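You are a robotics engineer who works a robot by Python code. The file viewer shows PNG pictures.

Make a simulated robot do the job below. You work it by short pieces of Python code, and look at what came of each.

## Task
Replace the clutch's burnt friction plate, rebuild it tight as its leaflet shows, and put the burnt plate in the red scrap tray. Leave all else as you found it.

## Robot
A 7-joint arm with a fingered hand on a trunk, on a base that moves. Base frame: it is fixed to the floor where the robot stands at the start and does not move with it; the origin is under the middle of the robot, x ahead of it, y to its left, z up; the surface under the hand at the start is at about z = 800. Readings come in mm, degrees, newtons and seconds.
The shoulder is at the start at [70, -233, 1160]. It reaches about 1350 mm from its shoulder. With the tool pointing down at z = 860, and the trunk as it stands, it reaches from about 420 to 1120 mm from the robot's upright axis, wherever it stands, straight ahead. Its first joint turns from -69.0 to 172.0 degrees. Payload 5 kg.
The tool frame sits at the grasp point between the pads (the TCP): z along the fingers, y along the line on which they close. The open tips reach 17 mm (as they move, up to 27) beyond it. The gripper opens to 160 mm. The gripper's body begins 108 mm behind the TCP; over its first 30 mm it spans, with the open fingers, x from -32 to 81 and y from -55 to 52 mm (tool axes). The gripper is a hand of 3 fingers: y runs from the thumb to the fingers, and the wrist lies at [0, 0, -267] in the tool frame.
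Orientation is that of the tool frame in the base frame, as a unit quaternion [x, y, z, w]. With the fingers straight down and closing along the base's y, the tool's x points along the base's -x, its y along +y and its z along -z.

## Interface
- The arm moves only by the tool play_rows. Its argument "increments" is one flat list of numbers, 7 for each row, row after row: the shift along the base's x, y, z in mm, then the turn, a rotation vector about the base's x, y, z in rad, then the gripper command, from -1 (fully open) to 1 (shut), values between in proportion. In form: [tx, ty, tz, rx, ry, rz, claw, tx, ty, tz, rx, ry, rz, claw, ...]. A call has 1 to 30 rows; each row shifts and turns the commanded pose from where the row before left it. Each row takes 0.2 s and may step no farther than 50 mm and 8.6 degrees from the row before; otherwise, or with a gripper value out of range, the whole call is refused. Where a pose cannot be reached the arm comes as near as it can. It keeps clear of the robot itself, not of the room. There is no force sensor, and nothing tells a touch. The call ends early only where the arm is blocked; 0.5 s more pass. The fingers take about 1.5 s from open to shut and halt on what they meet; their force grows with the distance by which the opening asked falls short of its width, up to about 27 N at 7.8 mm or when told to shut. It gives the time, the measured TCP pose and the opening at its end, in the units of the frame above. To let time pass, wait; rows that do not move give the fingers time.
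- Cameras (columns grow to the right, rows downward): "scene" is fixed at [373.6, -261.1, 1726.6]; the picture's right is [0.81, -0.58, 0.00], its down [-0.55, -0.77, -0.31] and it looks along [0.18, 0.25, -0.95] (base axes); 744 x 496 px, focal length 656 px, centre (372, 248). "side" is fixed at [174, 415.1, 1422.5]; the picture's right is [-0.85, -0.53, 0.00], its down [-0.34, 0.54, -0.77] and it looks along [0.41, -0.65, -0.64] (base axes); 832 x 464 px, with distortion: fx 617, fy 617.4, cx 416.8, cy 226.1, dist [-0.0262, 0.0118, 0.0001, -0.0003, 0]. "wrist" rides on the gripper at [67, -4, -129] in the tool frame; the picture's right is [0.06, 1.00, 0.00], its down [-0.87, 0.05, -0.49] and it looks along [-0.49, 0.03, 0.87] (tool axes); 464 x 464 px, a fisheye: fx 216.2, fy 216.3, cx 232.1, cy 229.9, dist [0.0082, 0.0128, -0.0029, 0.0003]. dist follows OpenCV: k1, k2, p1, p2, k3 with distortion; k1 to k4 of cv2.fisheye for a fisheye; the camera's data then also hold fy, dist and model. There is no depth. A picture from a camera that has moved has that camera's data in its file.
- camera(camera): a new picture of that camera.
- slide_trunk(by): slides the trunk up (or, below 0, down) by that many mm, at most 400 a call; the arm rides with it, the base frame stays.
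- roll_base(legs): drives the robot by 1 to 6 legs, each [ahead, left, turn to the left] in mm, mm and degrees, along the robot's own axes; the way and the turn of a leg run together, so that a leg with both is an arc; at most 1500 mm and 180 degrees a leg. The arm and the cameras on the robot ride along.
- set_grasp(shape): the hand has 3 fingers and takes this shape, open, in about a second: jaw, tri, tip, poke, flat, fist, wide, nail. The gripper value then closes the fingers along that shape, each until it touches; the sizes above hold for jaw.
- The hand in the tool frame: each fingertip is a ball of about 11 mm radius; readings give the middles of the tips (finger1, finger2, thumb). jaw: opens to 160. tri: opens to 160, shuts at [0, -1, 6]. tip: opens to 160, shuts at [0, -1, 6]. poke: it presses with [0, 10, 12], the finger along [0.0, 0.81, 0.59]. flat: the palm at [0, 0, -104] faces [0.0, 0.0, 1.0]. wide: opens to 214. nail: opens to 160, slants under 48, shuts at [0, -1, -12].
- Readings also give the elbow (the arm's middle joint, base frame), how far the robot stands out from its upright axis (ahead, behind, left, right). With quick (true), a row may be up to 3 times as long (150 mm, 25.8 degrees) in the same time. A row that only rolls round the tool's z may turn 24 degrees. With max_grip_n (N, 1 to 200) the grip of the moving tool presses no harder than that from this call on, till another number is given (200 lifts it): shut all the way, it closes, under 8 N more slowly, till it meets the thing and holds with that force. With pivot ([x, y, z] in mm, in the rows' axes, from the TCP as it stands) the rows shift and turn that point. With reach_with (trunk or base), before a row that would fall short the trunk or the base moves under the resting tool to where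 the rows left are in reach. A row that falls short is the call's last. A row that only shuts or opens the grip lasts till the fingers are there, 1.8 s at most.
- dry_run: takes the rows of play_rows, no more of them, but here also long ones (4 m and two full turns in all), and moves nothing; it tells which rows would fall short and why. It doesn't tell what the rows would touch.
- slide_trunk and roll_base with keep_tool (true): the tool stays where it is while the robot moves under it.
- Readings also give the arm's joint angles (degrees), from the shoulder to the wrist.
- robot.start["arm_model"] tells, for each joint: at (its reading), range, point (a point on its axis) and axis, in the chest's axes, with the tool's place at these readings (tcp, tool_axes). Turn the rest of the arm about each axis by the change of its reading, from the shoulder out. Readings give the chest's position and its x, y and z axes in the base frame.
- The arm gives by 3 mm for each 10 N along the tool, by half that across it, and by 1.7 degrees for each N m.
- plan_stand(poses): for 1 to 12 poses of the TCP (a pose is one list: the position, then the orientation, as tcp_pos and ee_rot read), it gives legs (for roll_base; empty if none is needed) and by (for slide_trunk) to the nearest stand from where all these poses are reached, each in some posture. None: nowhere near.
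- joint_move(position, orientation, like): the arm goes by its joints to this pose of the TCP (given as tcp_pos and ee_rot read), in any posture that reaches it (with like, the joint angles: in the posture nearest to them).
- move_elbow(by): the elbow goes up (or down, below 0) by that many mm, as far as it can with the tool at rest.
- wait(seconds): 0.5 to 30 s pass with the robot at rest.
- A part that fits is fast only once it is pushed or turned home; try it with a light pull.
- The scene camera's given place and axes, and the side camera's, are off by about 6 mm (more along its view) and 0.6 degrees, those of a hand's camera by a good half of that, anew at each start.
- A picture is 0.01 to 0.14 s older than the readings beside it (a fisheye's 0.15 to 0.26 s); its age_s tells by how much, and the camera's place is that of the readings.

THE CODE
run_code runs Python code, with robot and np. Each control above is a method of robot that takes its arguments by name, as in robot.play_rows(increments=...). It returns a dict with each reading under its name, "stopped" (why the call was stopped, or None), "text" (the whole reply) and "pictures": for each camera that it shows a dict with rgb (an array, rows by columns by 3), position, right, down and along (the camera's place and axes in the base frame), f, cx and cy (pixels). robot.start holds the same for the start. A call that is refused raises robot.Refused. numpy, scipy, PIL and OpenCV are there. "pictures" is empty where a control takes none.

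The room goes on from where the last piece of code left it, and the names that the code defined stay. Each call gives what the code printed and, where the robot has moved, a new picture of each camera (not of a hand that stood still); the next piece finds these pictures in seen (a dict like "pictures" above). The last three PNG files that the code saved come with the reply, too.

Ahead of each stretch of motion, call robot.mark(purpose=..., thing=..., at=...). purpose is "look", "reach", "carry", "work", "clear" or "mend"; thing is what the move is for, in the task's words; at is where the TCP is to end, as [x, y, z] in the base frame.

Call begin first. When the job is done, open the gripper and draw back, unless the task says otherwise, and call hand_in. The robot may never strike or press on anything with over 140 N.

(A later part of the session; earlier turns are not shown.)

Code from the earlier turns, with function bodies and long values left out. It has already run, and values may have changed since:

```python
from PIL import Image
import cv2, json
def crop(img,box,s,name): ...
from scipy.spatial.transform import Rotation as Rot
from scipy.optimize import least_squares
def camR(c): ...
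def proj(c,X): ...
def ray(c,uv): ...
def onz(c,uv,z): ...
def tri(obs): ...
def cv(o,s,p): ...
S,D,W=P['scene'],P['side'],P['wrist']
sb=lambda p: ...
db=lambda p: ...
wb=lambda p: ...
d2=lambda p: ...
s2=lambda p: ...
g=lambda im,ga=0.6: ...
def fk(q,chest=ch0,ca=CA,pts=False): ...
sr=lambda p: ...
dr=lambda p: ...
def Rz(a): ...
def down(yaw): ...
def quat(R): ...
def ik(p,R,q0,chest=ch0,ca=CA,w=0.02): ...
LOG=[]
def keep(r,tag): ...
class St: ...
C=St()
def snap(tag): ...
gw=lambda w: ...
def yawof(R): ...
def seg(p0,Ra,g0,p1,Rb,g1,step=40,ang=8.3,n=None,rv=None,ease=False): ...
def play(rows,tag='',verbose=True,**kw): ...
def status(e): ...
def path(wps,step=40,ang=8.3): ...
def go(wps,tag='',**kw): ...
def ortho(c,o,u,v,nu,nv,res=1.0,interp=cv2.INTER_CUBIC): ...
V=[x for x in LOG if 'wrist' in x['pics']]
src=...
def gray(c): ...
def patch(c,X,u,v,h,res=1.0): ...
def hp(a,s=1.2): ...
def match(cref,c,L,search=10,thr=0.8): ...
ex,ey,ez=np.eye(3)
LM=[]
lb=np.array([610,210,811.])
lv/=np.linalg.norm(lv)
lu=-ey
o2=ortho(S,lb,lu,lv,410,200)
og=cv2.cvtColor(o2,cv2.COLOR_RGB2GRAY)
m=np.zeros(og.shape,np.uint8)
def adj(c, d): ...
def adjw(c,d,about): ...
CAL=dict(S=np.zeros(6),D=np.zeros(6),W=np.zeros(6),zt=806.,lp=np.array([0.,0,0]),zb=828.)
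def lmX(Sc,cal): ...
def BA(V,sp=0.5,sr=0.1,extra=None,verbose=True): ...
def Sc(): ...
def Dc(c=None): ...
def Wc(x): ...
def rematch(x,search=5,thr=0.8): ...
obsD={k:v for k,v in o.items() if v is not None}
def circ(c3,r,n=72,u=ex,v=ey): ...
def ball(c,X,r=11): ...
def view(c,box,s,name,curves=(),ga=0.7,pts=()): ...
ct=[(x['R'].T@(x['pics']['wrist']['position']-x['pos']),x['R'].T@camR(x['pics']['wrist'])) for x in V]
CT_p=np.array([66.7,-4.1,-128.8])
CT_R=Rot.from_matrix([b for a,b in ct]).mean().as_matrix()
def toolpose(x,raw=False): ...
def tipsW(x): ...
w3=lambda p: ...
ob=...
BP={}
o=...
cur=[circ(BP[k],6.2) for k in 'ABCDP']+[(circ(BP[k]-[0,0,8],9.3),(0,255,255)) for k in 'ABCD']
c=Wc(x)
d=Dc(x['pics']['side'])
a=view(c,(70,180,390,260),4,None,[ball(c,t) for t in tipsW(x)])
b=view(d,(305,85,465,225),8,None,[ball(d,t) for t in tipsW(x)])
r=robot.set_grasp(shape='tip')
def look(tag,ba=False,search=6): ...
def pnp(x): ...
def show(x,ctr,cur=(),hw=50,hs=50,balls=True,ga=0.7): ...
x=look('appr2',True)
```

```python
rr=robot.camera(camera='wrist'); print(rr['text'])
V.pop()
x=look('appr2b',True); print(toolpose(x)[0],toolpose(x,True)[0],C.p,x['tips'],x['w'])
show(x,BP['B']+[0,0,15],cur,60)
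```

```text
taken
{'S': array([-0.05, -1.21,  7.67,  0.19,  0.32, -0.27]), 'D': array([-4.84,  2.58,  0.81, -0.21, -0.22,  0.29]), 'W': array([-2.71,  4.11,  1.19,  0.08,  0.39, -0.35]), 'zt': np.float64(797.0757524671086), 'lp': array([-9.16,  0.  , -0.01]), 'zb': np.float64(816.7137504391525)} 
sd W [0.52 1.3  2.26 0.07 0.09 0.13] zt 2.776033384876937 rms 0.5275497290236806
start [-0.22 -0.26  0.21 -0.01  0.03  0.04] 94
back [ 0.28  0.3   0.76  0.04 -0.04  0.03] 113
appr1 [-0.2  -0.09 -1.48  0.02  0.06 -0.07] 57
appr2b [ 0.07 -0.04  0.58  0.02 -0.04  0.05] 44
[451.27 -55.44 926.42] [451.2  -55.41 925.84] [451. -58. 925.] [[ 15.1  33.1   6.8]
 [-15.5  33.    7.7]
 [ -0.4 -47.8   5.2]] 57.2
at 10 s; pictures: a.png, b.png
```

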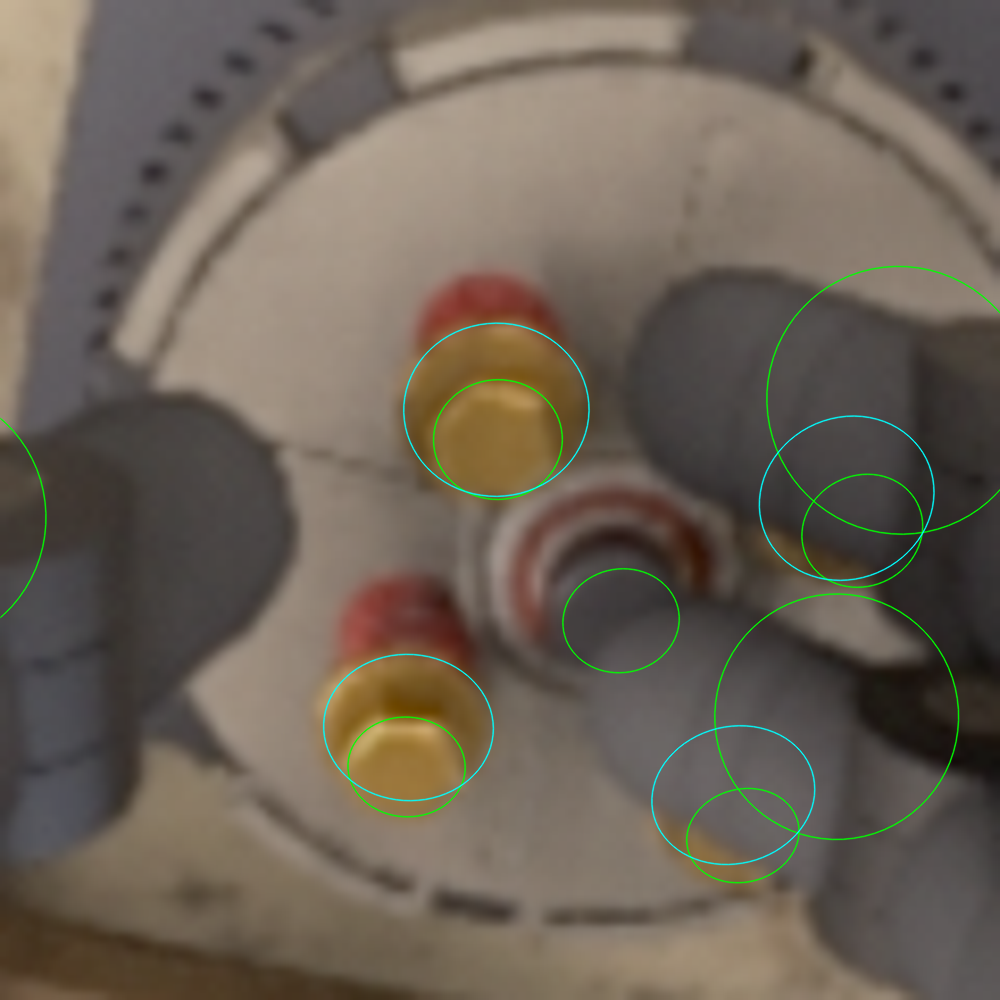

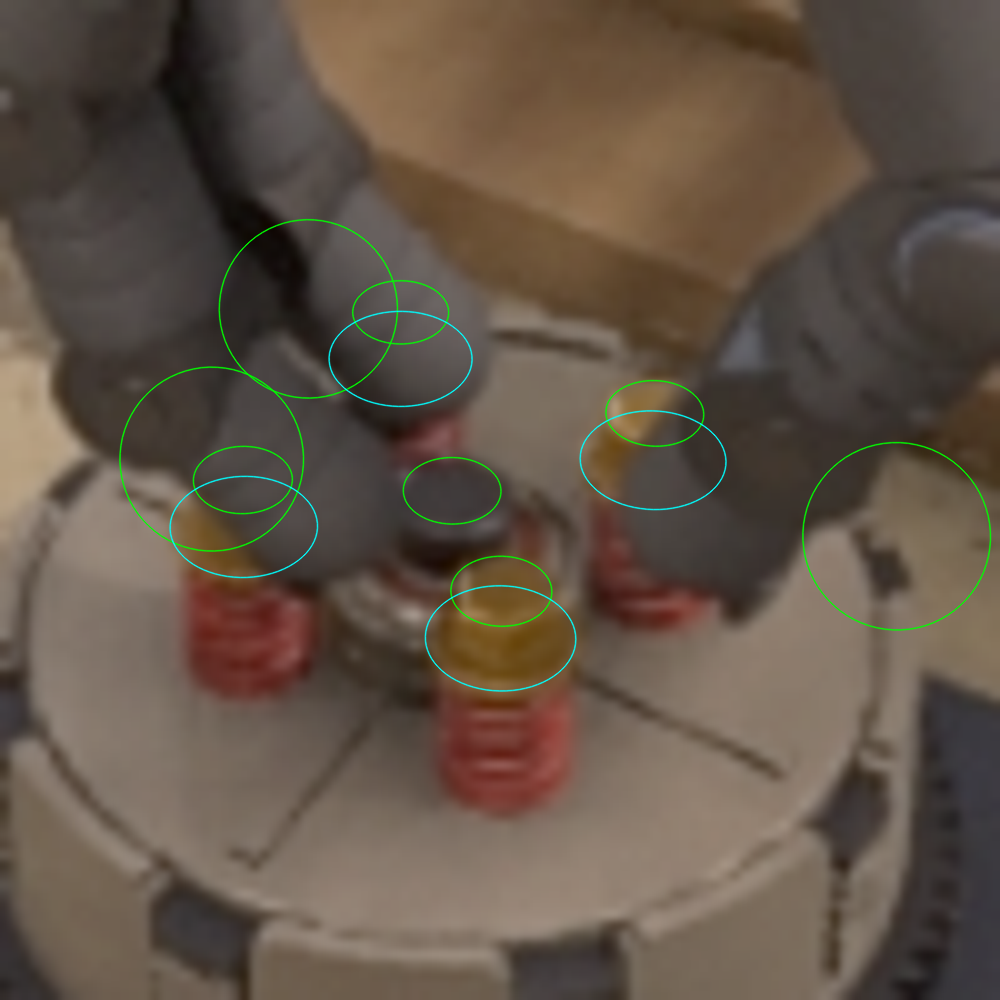

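```python
r=robot.wait(seconds=0.5); C.r=r; print(r['text'])
V.pop()
x=look('appr2c'); print(toolpose(x)[0],toolpose(x,True)[0],C.p,x['tips'],x['w'])
show(x,BP['B']+[0,0,15],cur,60)
```

```text
time_s: 10.6
tcp_pos: [450.2, -55.3, 925.3]
ee_rot: [0.641, 0.767, 0.001, -0.001]
width: 17.5
shape: tip
fingertips: [[14.6, 14.2, 5.5], [-15.2, 15.3, 5.2], [0.1, -20.1, 4.2]]
joint angles: [119.9, 25.8, -113.4, 114.9, -70.2, 20.1, 167.1]
elbow: [307.9, -447.4, 1408.8]
trunk travel left (down, up): [-550.0, 390.0]
robot x, y, heading: [-223.2, 0.0, 0.2]
stands out: [743.0, 280.0, 280.0, 540.0]
chest position: [-216.4, -3.6, 1161.9]
chest axes: [[1.0, 0.004, -0.0045], [-0.004, 1.0, 0.0029], [0.0045, -0.0029, 1.0]]
[451.25 -55.44 926.5 ] [451.21 -55.41 925.94] [451. -58. 925.] [[ 14.6  14.2   5.5]
 [-15.2  15.3   5.2]
 [  0.1 -20.1   4.2]] 17.5
at 11 s; pictures: scene, wrist, side, a.png, b.png
```

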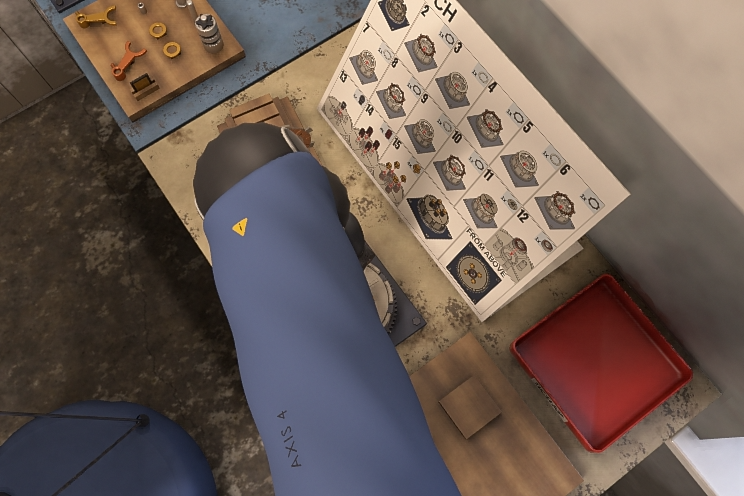

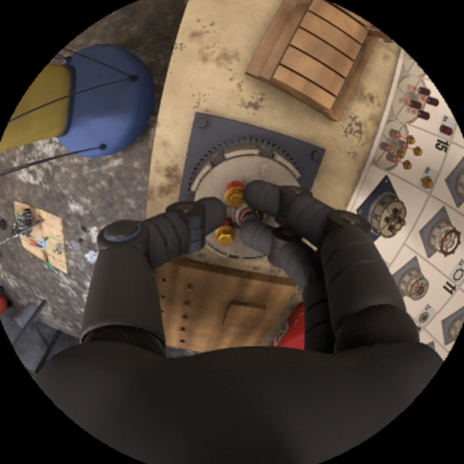

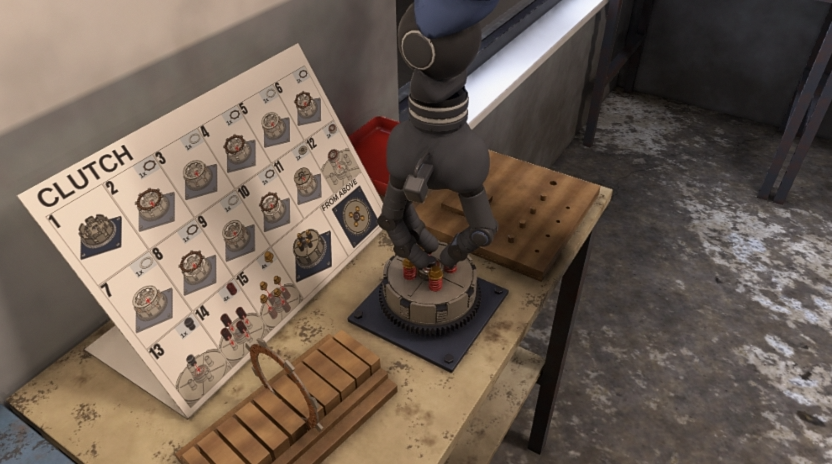

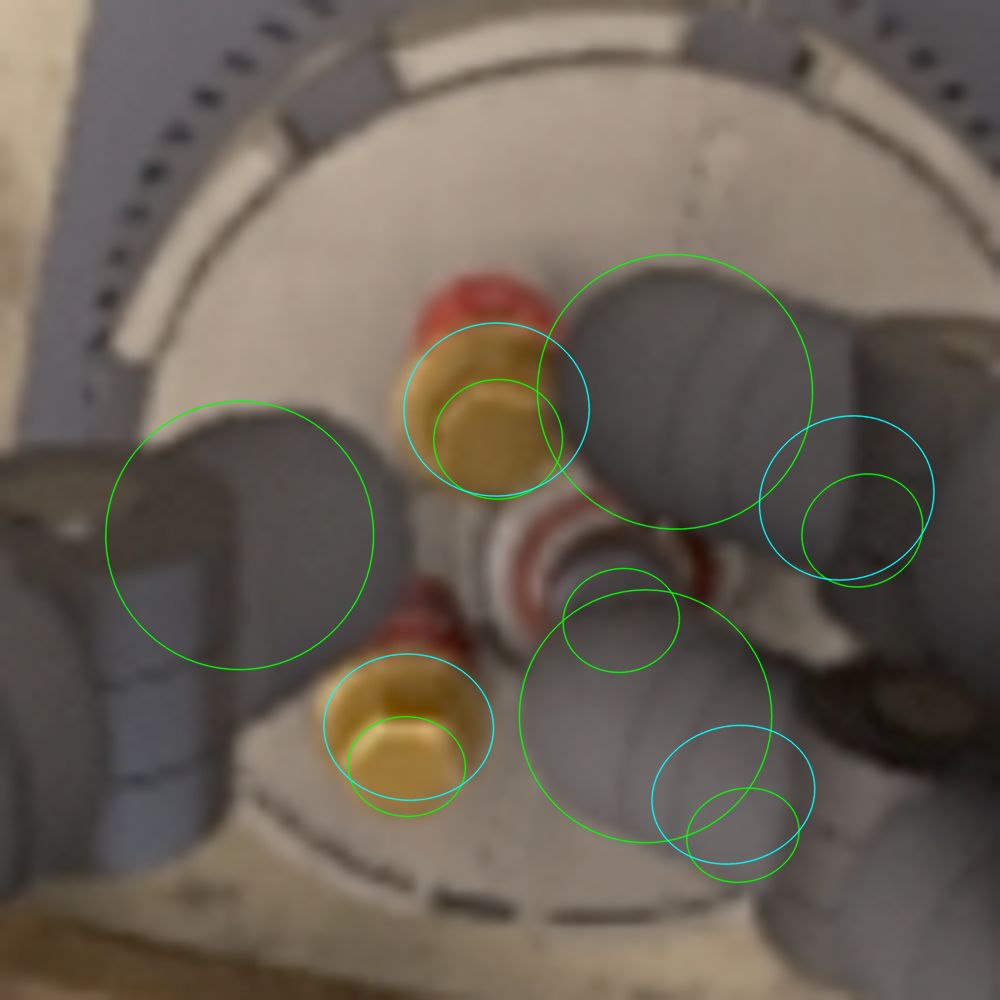

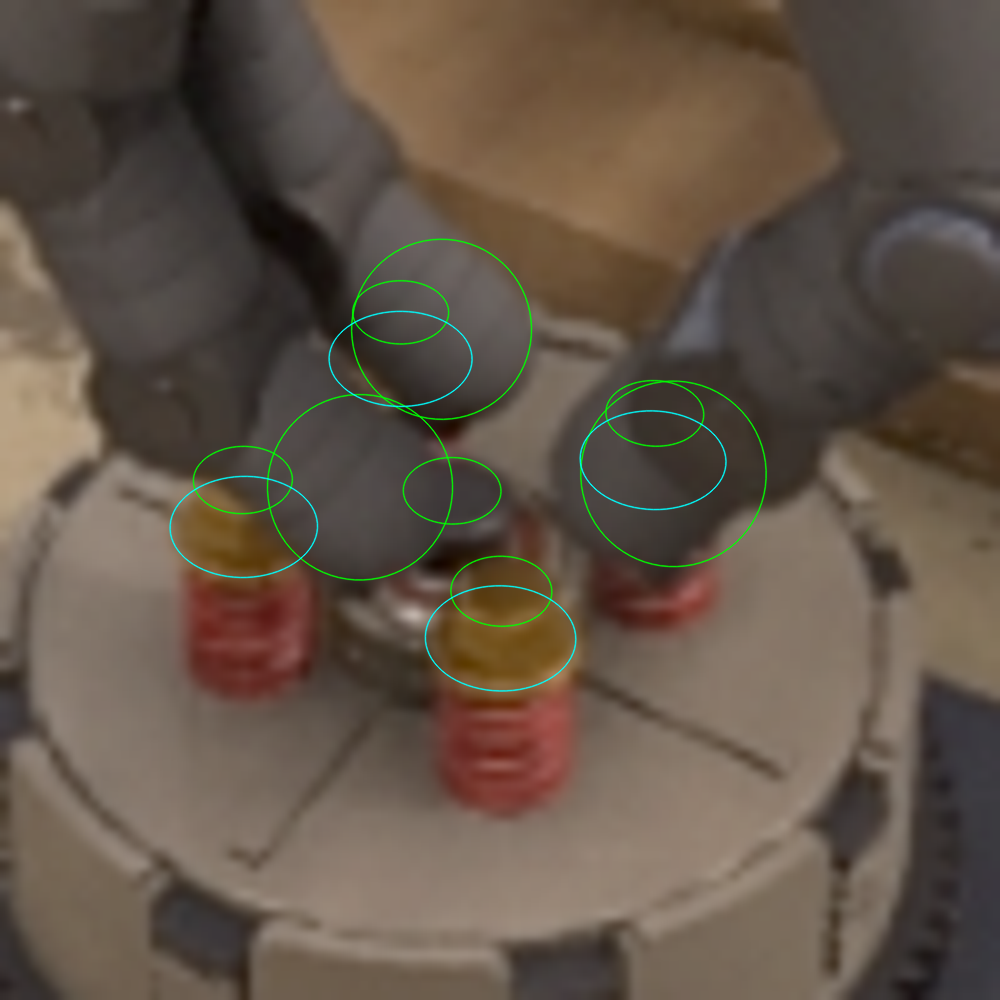

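```python
V2=[l for l in LOG if l['tag']=='appr2' and l['pics']][0]
def orthov(c,ctr,half,res,curves=(),ga=0.8):
    n=int(2*half/res); o=np.array(ctr,float)+[half,half,0]
    im=g(ortho(c,o,(0,-1,0),(-1,0,0),n,n,res),ga).copy()
    for cu in curves:
        col=(0,255,0)
        if isinstance(cu,tuple): cu,col=cu
        d=cu-c['position']; Y=c['position']+d*((ctr[2]-c['position'][2])/d[:,2:3])
        uv=np.c_[o[1]-Y[:,1],o[0]-Y[:,0]]/res
        cv2.polylines(im,[(uv*16).round().astype(np.int32)],False,col,1,cv2.LINE_AA,4)
    return im
def hexa(c3,af,ang): # ang: direction of a flat's normal
    a=np.radians(ang+30+60*np.arange(7)); return np.array(c3)+af/np.sqrt(3)*np.c_[np.cos(a),np.sin(a),0*a]
ob['B'].append((Wc(V2),cv((0,0),1,(0,0)))); ob['B'].pop()
def retri():
    obs={'A':[(Sc(),sb((678,382))),(Dc(),db((435,362))),(Wc(V[0]),wb((621,104)))],
    'B':[(Sc(),sb((500,503))),(Dc(),db((718,485))),(Wc(V[0]),wb((630,18))),(Wc(V[2]),w3((681,512)))],
    'C':[(Sc(),sb((803,553))),(Dc(),db((610,178))),(Wc(V[0]),wb((513,105)))],
    'D':[(Sc(),sb((622,678))),(Dc(),db((888,290))),(Wc(V[0]),wb((521,20))),(Wc(V[2]),w3((620,743)))],
    'P':[(Sc(),sb((655,540))),(Dc(),db((665,378))),(Wc(V[0]),wb((570,68))),(Wc(V[2]),w3((768,642)))]}
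    for k,o in obs.items(): BP[k]=tri([(a,np.array(b)) for a,b in o])[0]
    print(BP)
retri()
ctr=(BP['A']+BP['B']+BP['C']+BP['D'])/4
hx=[hexa(BP[k],10,0) for k in 'ABCD']
Image.fromarray(np.vstack([np.hstack([orthov(Sc(),ctr,35,0.1,cu),orthov(Wc(V2),ctr,35,0.1,cu)]) for cu in ([],hx)])).save('a.png')
b=BP['B']
view(Dc(),(422,258,450,296),30,'b.png',[hexa(b,10,0),hexa(b-[0,0,7],10,0),(circ(b-[0,0,8],9.5),(0,255,255))])
view(Dc(),(422,258,450,296),30,'c.png')
```

```text
{'A': array([490.81, -56.21, 893.77]), 'B': array([453.04, -56.23, 893.48]), 'C': array([490.75, -94.  , 893.6 ]), 'D': array([453.09, -94.38, 893.58]), 'P': array([471.92, -75.85, 885.64])}
at 11 s; pictures: a.png, b.png, c.png
```

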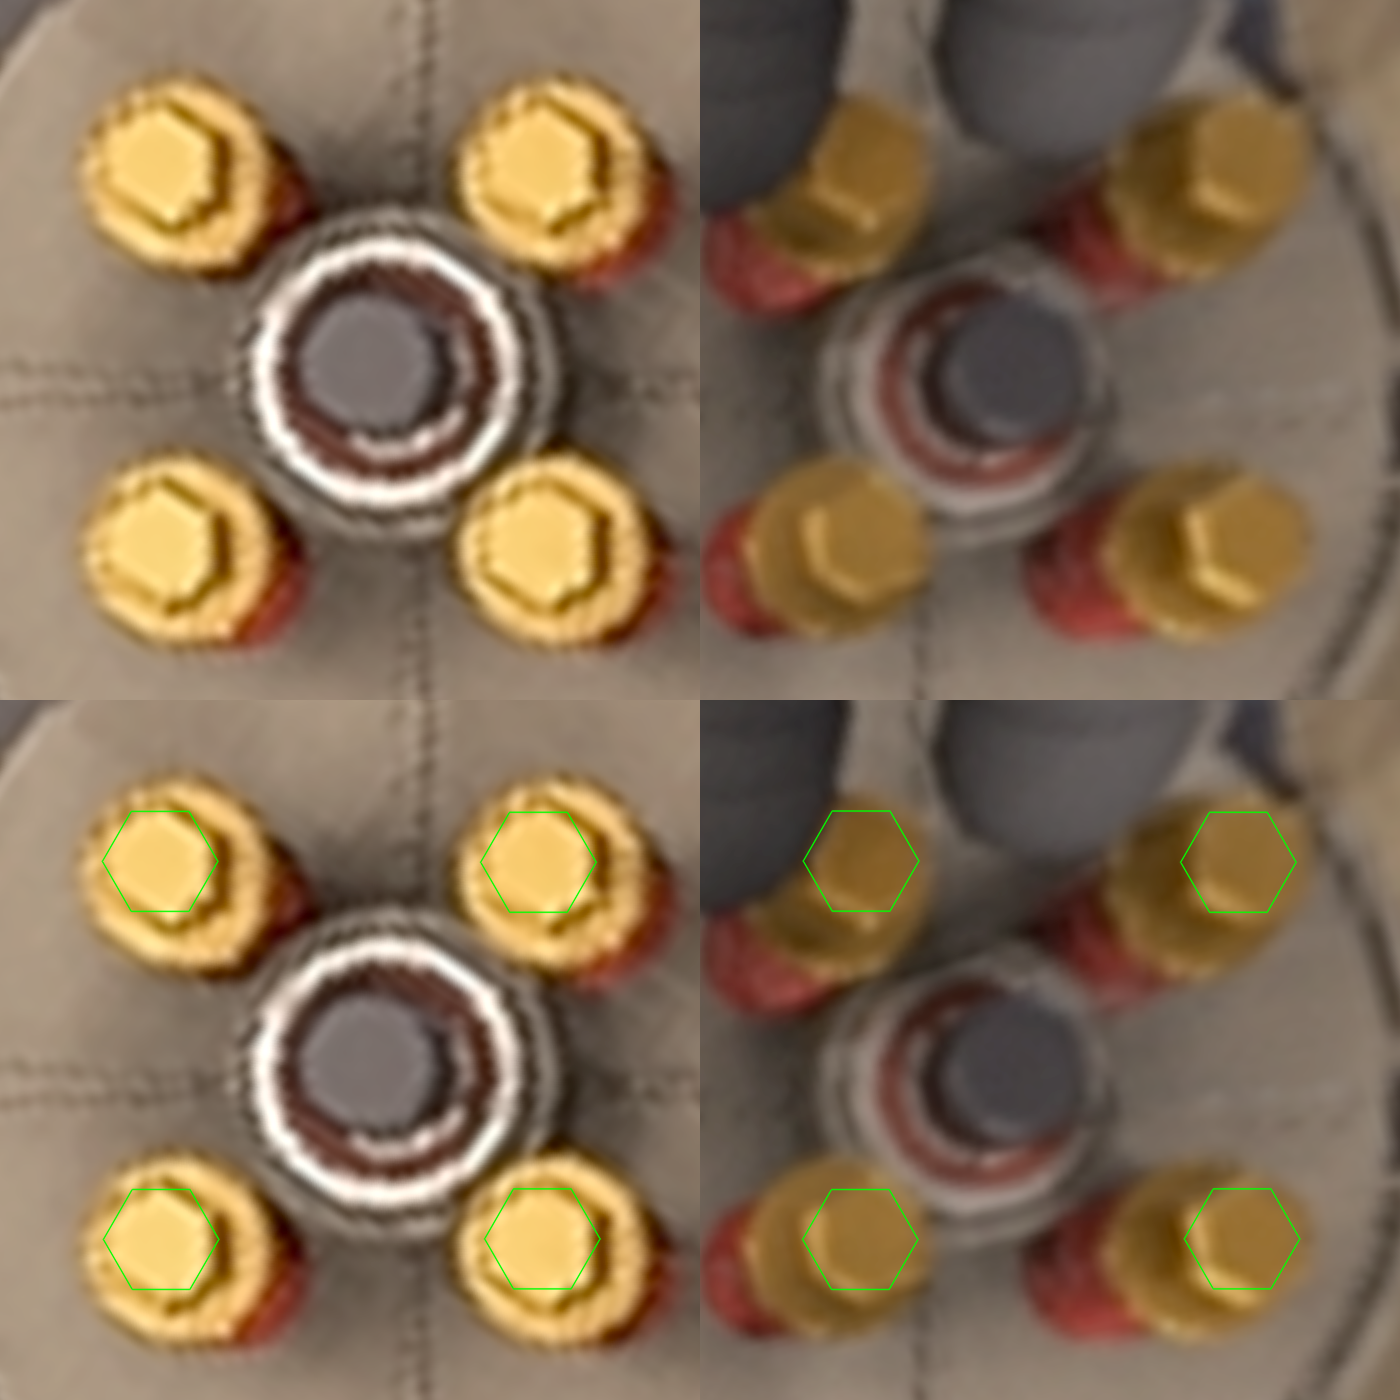

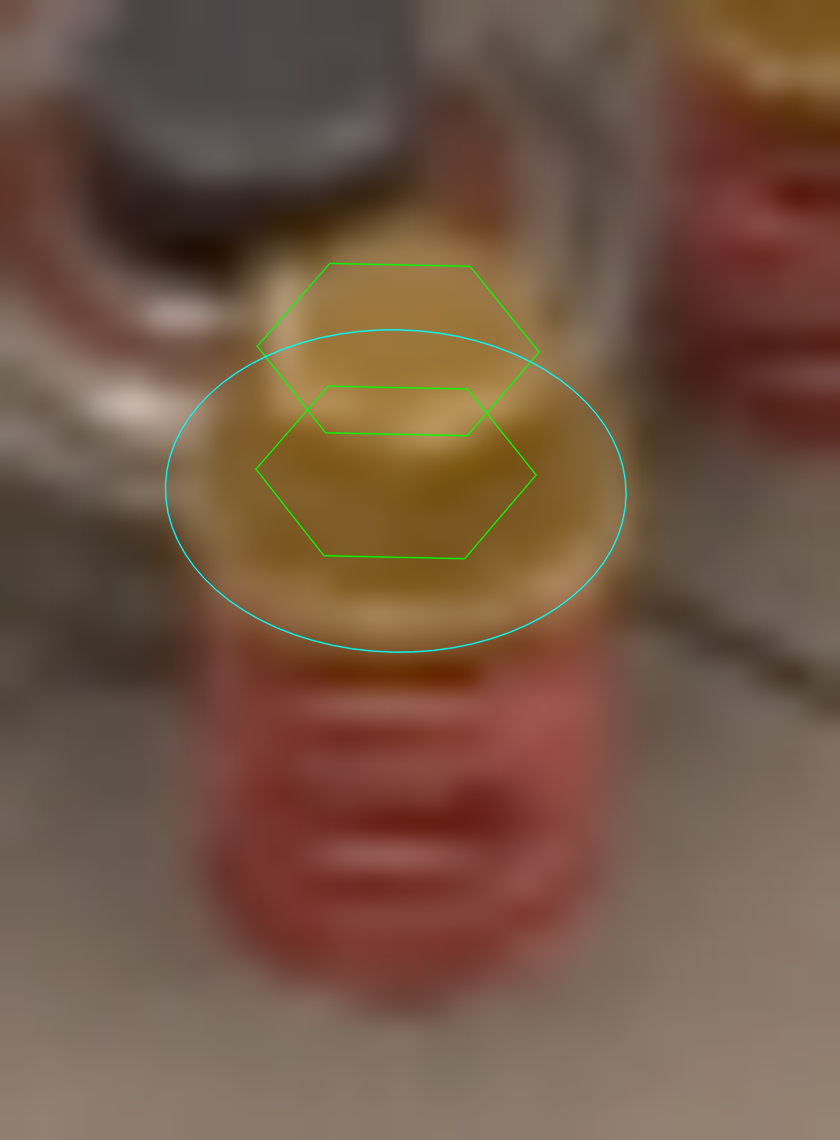

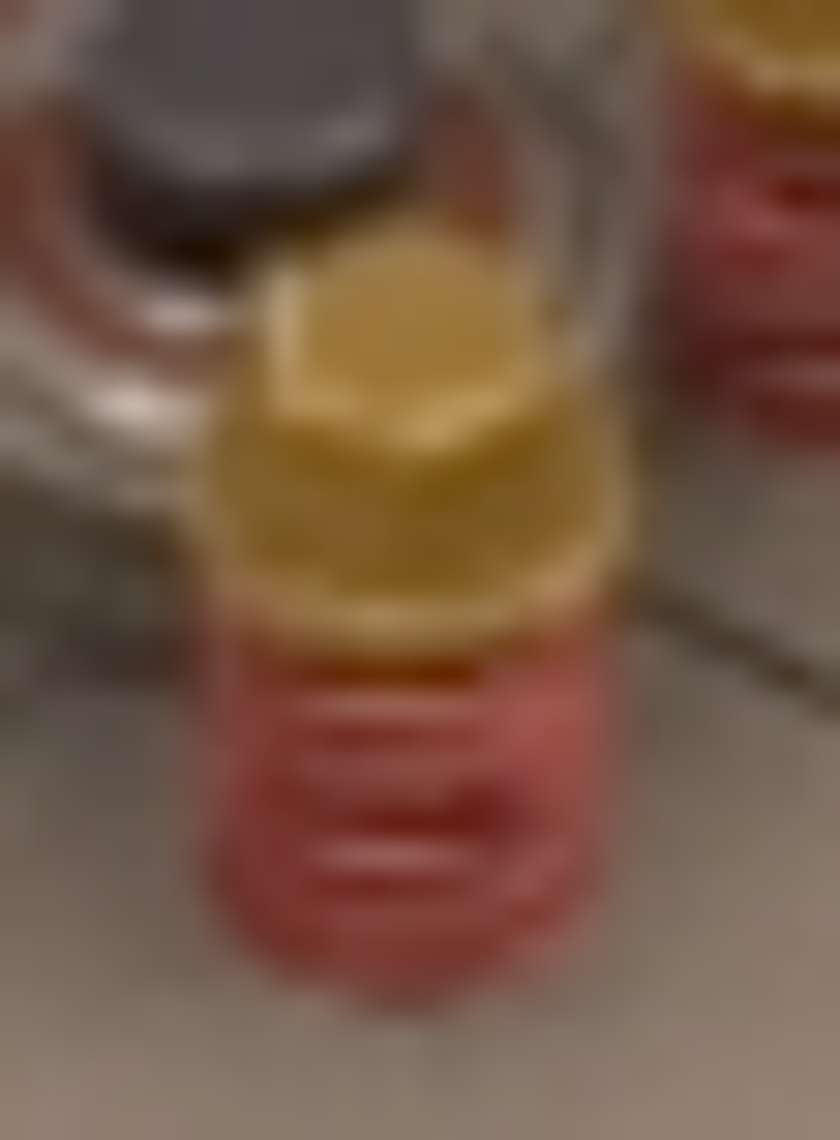

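```python
from scipy.ndimage import map_coordinates
RB=np.array([10.4,10.4,11.8])
def ball_edges(c,x,i,span=65,dirt=None,rng=3.5):
    p,R=toolpose(x); X=tipsW(x)[i]
    sg=-1 if i<2 else 1
    dt=R@(np.array(dirt)*[1,sg,1] if dirt is not None else np.array([0,sg*.8,.3]))
    d=X-c['position']; L=np.linalg.norm(d); d/=L; u=dt-d*(dt@d); u/=np.linalg.norm(u); v=np.cross(d,u)
    out=[]; im=cv2.GaussianBlur(c['rgb'].astype(np.float32),(0,0),0.5)
    for a in np.radians(np.arange(-span,span+1,10)):
        rs=np.arange(RB[i]-rng,RB[i]+rng+1,0.1); uv=proj(c,X+np.outer(rs,np.cos(a)*u+np.sin(a)*v))
        pr=np.stack([map_coordinates(im[...,k],[uv[:,1],uv[:,0]],order=3) for k in range(3)],1)
        gr=np.gradient(pr[:,0]*1.0+pr[:,1]*.5); j=gr.argmax()
        if 3<j<len(rs)-4 and gr[j]>1.3: out.append(uv[j])
    return np.array(out)
ims=[]
for x in (V[1],V[2],V[3]):
    x['be']={}
    row=[]
    for n,c in (('wrist',Wc(x)),('side',Dc(x['pics']['side']))):
        T=tipsW(x); u=proj(c,T); lo_=(u.min(0)-22).astype(int); hi_=(u.max(0)+22).astype(int)
        if x is V[1]:
            dirt=[0,0.3,1] if n=='side' else [0,1,0]
        else: dirt=None
        E=[ball_edges(c,x,i,dirt=dirt) for i in range(3)]; x['be'][n]=E
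        s=min(750/(hi_[0]-lo_[0]),500/(hi_[1]-lo_[1]))
        im=view(c,(lo_[0],lo_[1],hi_[0],hi_[1]),s,None)
        for e_ in E:
            for q in e_: cv2.circle(im,tuple(int(t) for t in ((q-lo_+.5)*s-.5).round()),2,(0,255,0),-1)
        pad=np.zeros((500,750,3),np.uint8); pad[:im.shape[0],:im.shape[1]]=im; row.append(pad)
    ims.append(np.hstack(row))
Image.fromarray(np.vstack(ims)).save('a.png')
```

```text
at 11 s; pictures: a.png
```

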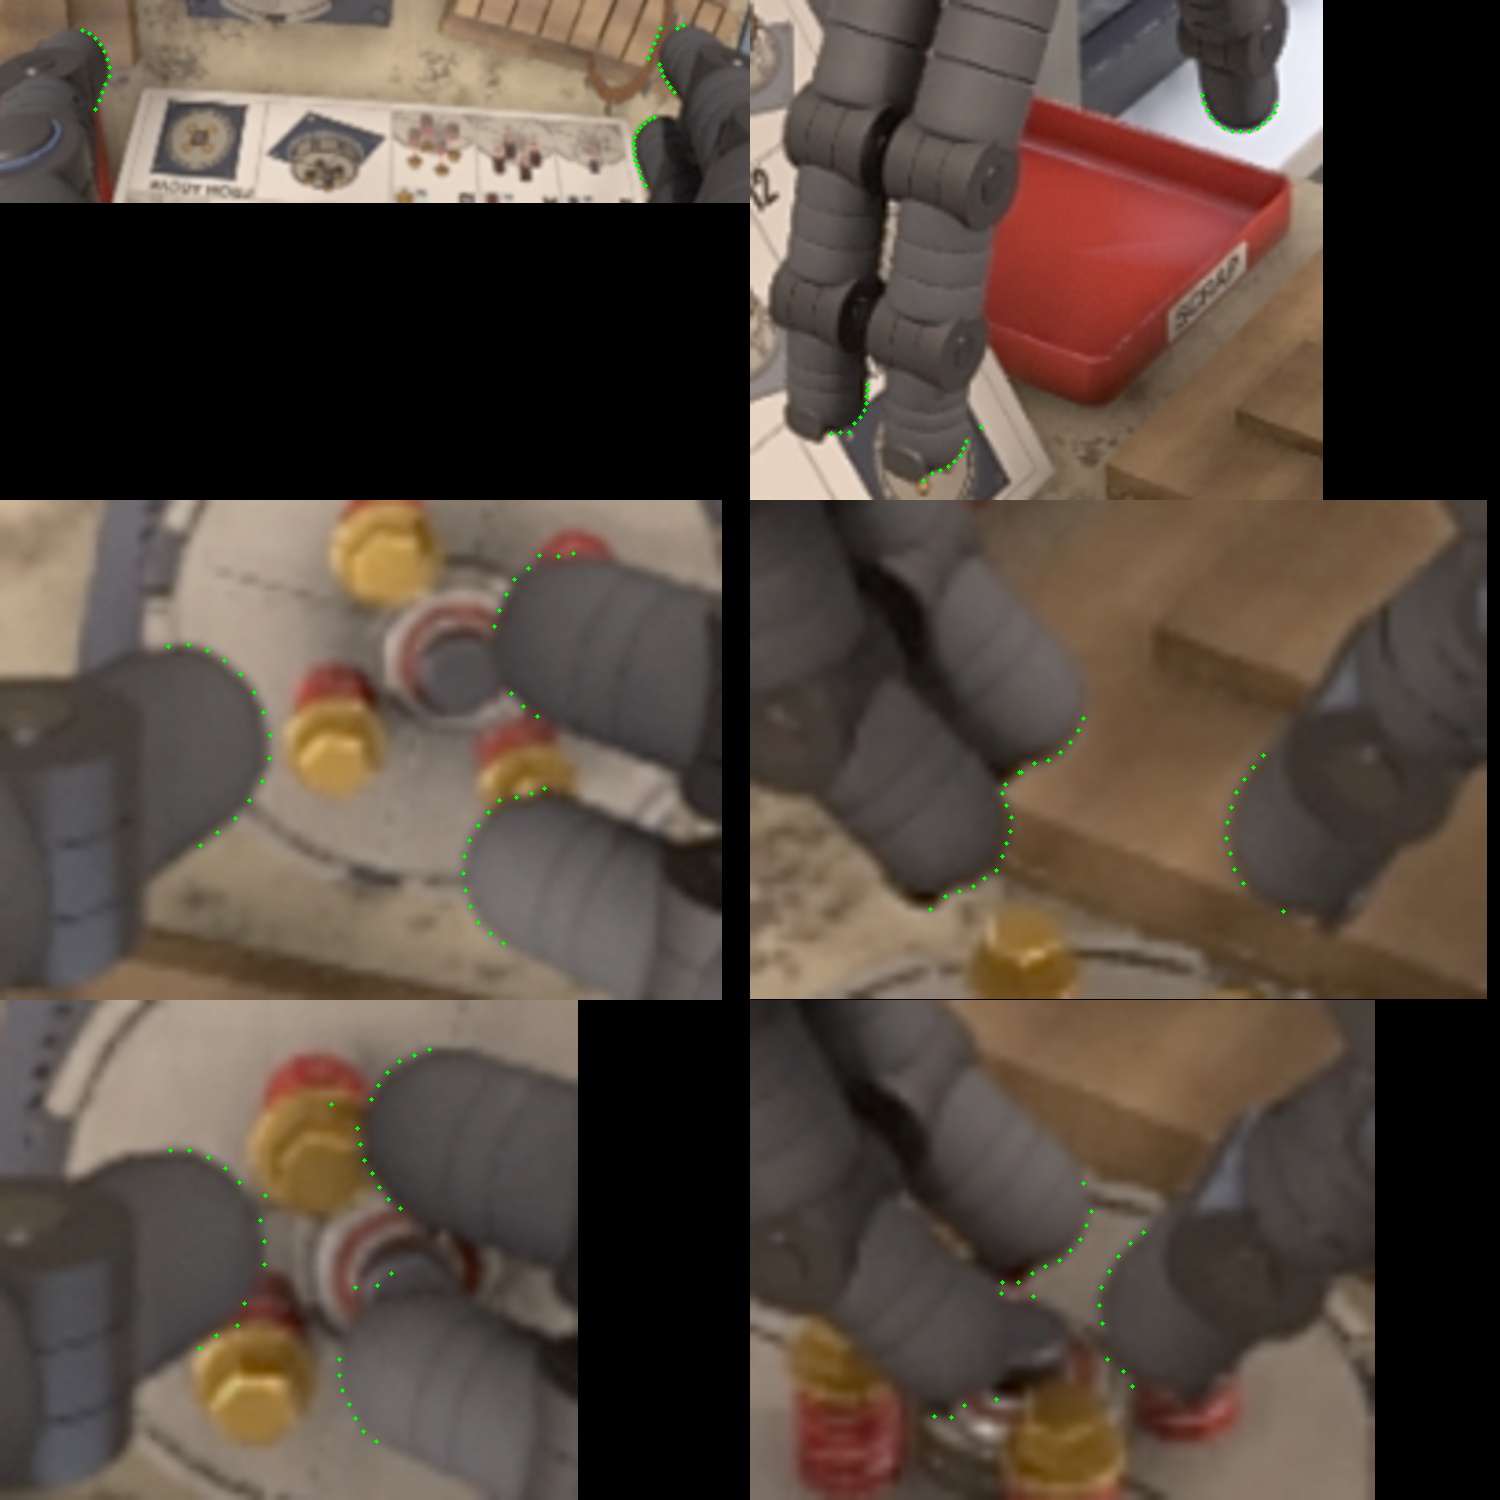

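```python
def ballres(cal,z,detail=False):
    out=[]
    for j,x in enumerate(V):
        if 'be' not in x: continue
        d=z[23+6*j:29+6*j]; craw=adjw(x['pics']['wrist'],d,x['pos']); R=camR(craw)@CT_R.T; p=craw['position']-R@CT_p
        T=p+x['tips']@R.T
        for n,c in (('wrist',adjw(adj(x['pics']['wrist'],cal['W']),d,x['pos'])),('side',adj(D,cal['D']))):
            for i,E in enumerate(x['be'][n]):
                if len(E)==0: continue
                rs=np.linalg.norm(np.cross(ray(c,E),T[i]-c['position']),axis=1)-RB[i]
                if detail: print(x['tag'],n,i,rs.round(1))
                out.append(rs/1.2)
    res=np.concatenate(out); return np.sign(res)*np.sqrt(2*np.log1p(res**2/2))
RB[:]=[10.4,10.4,12.5]
BA(V,extra=ballres)
z=np.r_[np.zeros(23),np.concatenate([x['d'] for x in V])]; ballres(CAL,z,True); retri()
print(toolpose(V[-1])[0],C.p)
```

```text
{'S': array([-1.29, -1.65,  7.11,  0.21,  0.35, -0.19]), 'D': array([-4.77,  0.77,  0.43, -0.23, -0.19,  0.37]), 'W': array([-3.  ,  4.34, -1.22,  0.06,  0.38, -0.26]), 'zt': np.float64(800.2169059301689), 'lp': array([-7.06, -0.  , -0.01]), 'zb': np.float64(819.6941303643616)} 
sd W [0.26 0.27 0.38 0.07 0.07 0.09] zt 0.7015890456806712 rms 0.5930288866677597
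start [-0.36  0.03  0.11 -0.02  0.03  0.04] 94
back [ 0.69  0.86  0.62  0.04 -0.05  0.03] 113
appr1 [-0.29 -0.53 -1.39  0.03  0.07 -0.08] 57
appr2c [-0.1  -0.44  0.7   0.   -0.06  0.03] 46
back wrist 0 [ 0.8  0.1 -0.3 -0.4 -0.6 -0.5  2.9  2.2  1.9  1.9  2.6 -0.6 -0.3]
back wrist 1 [ 3.3  1.9  0.7  0.  -0.4 -0.7 -0.9 -0.8 -0.6 -0.8 -0.9 -1.  -0.9 -0.8]
back wrist 2 [0.1 0.2 0.2 0.3 0.4 0.4 0.5 0.6 0.1 0.2 0.8 2. ]
back side 0 [ 3.8  0.3  0.1  0.1  0.1 -0.  -0.2 -0.1  1.4]
back side 1 [-0.7 -0.9 -1.  -0.7 -0.6 -0.4 -0.3  1.1  0.1  0.2]
back side 2 [-1.  -0.5 -0.5 -0.3 -0.1  0.2 -0.1  0.1 -0.2 -0.3 -0.5 -0.7 -0.9 -0.7]
appr1 wrist 0 [ 0.5  0.8  0.9  1.   0.7  0.7  0.7  0.5  0.8 -0.3 -0.4]
appr1 wrist 1 [ 1.3  1.4  1.8  1.7  1.7  1.7  1.6  1.4  1.1  0.9  0.9 -0.1 -0.5 -0.4]
appr1 wrist 2 [-1.7 -0.7 -0.1  0.4  1.   1.5  1.9  2.4  2.6  2.4  2.1  2.1  1.8  2. ]
appr1 side 0 [ 3.  -0.4 -0.4 -0.1 -0.1 -0.3 -0.2  0.3 -0.2 -0.1 -0.3 -0.1  1.7]
appr1 side 1 [ 0.3  0.2  0.2  0.3  0.2 -0.2  0.6  2.3]
appr1 side 2 [-1.  -0.2 -0.  -0.2  0.1  0.  -0.   0.1  0.1  0.4  0.7]
appr2c wrist 0 [-0.8 -0.5 -0.6 -0.7 -0.3 -0.1  0.2  3.7 -0.3 -0.2 -0.   0.1 -0.1  0. ]
appr2c wrist 1 [0.5 0.7 0.6 0.4 0.7 0.8 0.8 3.3 1.9 2.3]
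appr2c wrist 2 [-1.5 -0.7 -0.1  0.3  0.6  2.7  1.4  1.6  1.9  1.3  2.2  1.2  1.4]
appr2c side 0 [-0.3  3.6  1.9  0.5  1.9  1.7]
appr2c side 1 [0.7 1.8 1.4 1.4 1.2 1.  0.6 0.8 1.8 1.7]
appr2c side 2 [1.2 1.  2.2 1.8 2.4 2.7 2.6 2.6 2.5 2.7]
{'A': array([490.15, -55.8 , 896.67]), 'B': array([452.47, -55.76, 896.36]), 'C': array([490.03, -93.49, 896.49]), 'D': array([452.46, -93.81, 896.43]), 'P': array([471.28, -75.35, 888.54])}
[451.11 -55.85 926.64] [451. -58. 925.]
at 11 s; pictures: none, as the robot has not moved
```

```python
OFF=toolpose(V[-1])[0]-C.p; print(OFF)
def tcp_for(b,yaw,t=(0,4.5,5.4)):
    # command that puts tool point t at true place b
    return np.array(b,float)-down(yaw)@np.array(t,float)-OFF
b=BP['B'].copy(); b[2]=896.4
tgt=tcp_for(b+[0,0,3],-57)
robot.mark(purpose='reach',thing='clutch bolt',at=list(map(float,tgt+OFF)))
e=go([dict(p=tgt+[0,0,12],R=down(-57),w=14),dict(p=tgt,n=3)],'pre1')
x=look('pre1'); print(toolpose(x)[0]-C.p)
def model(keys='ABCD',ang=33):
    cu=[]
    for k in keys: cu+=[hexa(BP[k],12,ang),(circ(BP[k]-[0,0,8],9.5),(0,255,255))]
    return cu+[circ(BP['P'],7)]
show(x,b,model(),45,40)
```

```text
[0.11 2.15 1.64]
pre1 t 12.3 pos [449.4 -58.3 906.5] err [0.81 2.06 3.34] rerr [ 0.15 -0.21  0.13] yaw -56.9 w 14.7 
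   tips [[15.7, 17.4, 6.1], [-14.7, 16.8, 6.7], [0.0, -19.4, 4.3]] q [ 119.6   25.7 -115.5  115.6  -67.9   18.5  144.8]
[0.65 1.99 3.64]
at 12 s; pictures: scene, wrist, side, a.png, b.png
```

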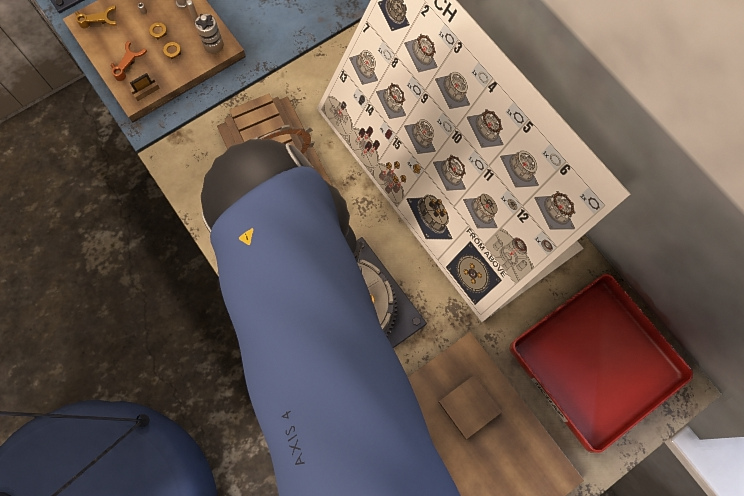

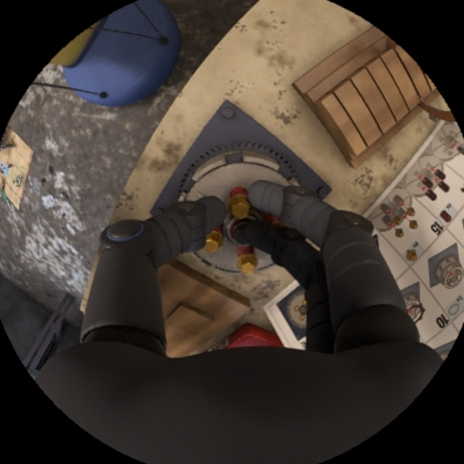

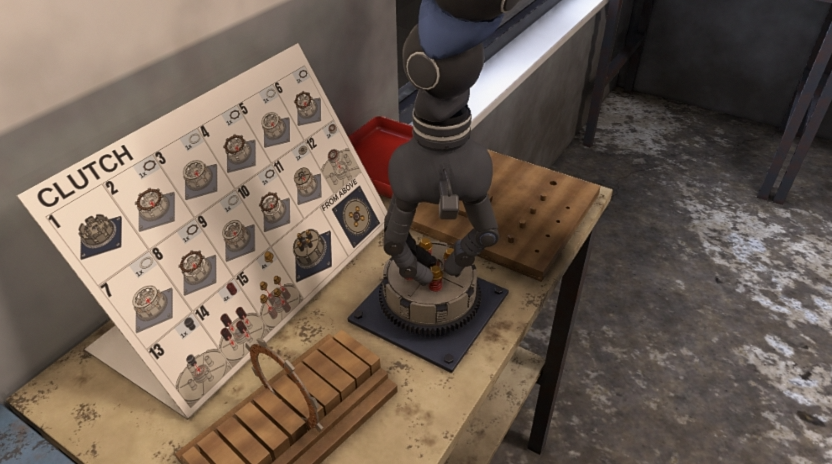

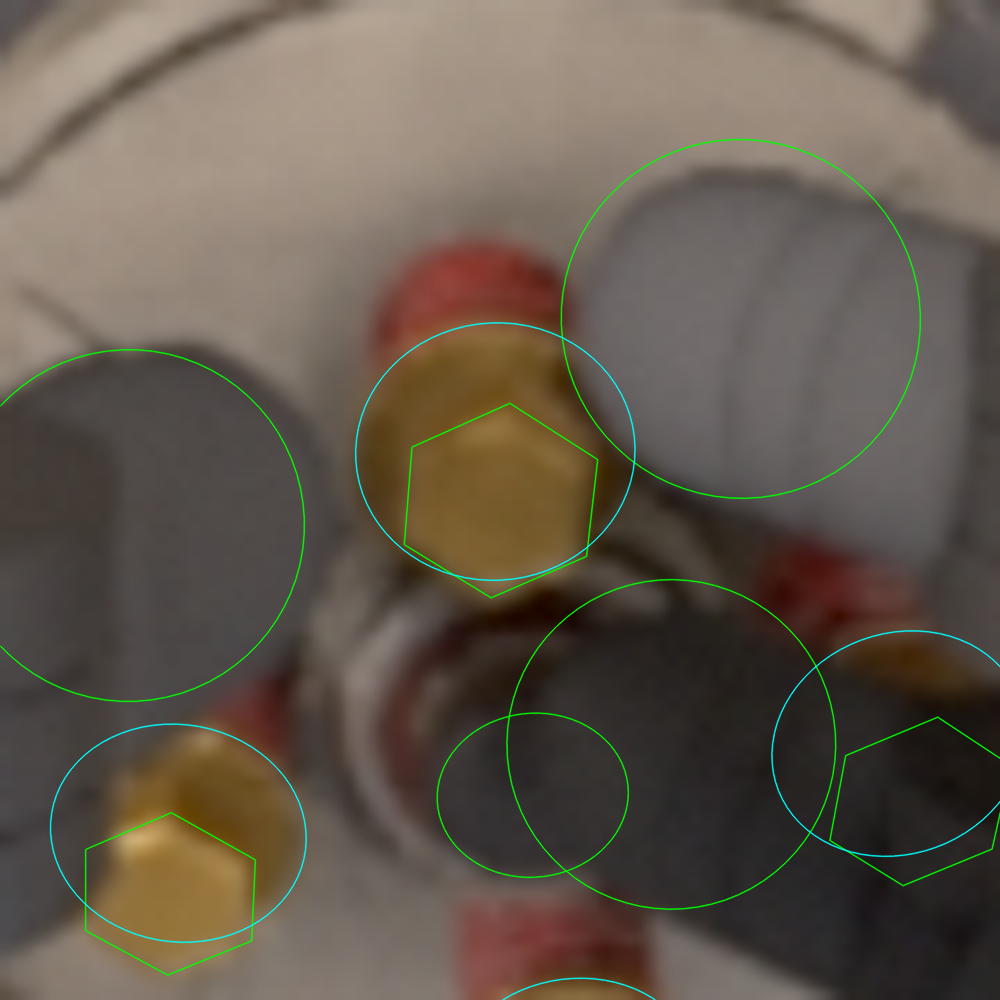

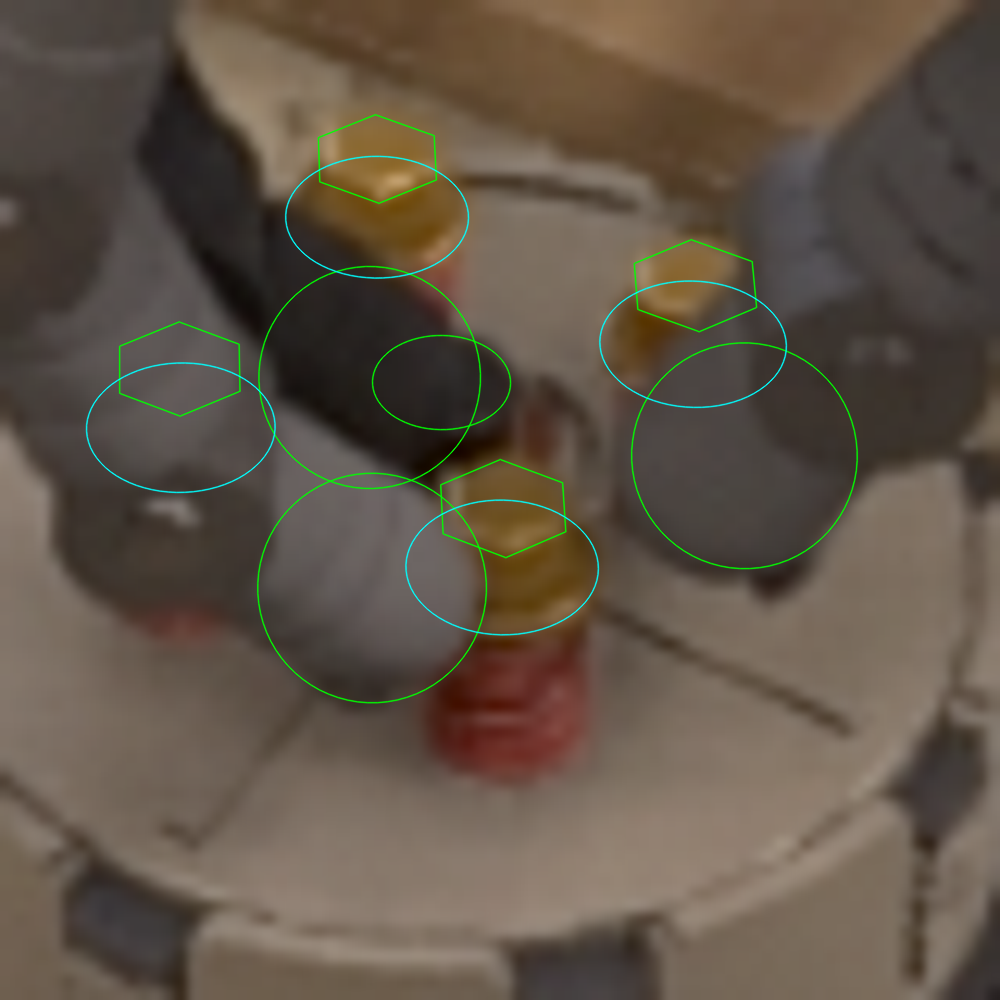

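```python
print(C.r['text'])
x0=V[-1]
x=look('pre1b'); print(toolpose(x)[0]-C.p,toolpose(x,True)[0]-C.p,toolpose(x0,True)[0]-C.p,x['d'],len(x['obs']))
print(np.degrees(Rot.from_matrix(toolpose(x)[1]@C.R.T).as_rotvec()),np.degrees(Rot.from_matrix(toolpose(V[3])[1]@V[3]['cR'].T).as_rotvec()))
V.remove(x0) if False else V.pop(-2)
show(x,b,[],45,40,balls=False,ga=0.5)
```

```text
time_s: 12.3
tcp_pos: [449.4, -58.3, 906.5]
ee_rot: [0.476, 0.879, 0.002, 0.001]
width: 14.7
shape: tip
fingertips: [[15.7, 17.4, 6.1], [-14.7, 16.8, 6.7], [0.0, -19.4, 4.3]]
joint angles: [119.6, 25.7, -115.5, 115.6, -67.9, 18.5, 144.8]
elbow: [310.4, -446.3, 1404.0]
joints allow a turn about the tool's z of: [30.0, -320.0]
trunk travel left (down, up): [-550.0, 390.0]
robot x, y, heading: [-223.3, 0.0, 0.2]
stands out: [743.0, 280.0, 280.0, 540.0]
chest position: [-216.2, -4.2, 1158.2]
chest axes: [[1.0, 0.004, -0.0041], [-0.004, 1.0, 0.0028], [0.0041, -0.0027, 1.0]]
[0.26 1.6  2.87] [0.8  1.97 2.38] [0.37 2.47 3.36] [-0.54 -0.37  0.49  0.09  0.04 -0.06] 39
[ 0.15 -0.1   0.06] [0.11 0.09 0.15]
at 14 s; pictures: a.png, b.png
```

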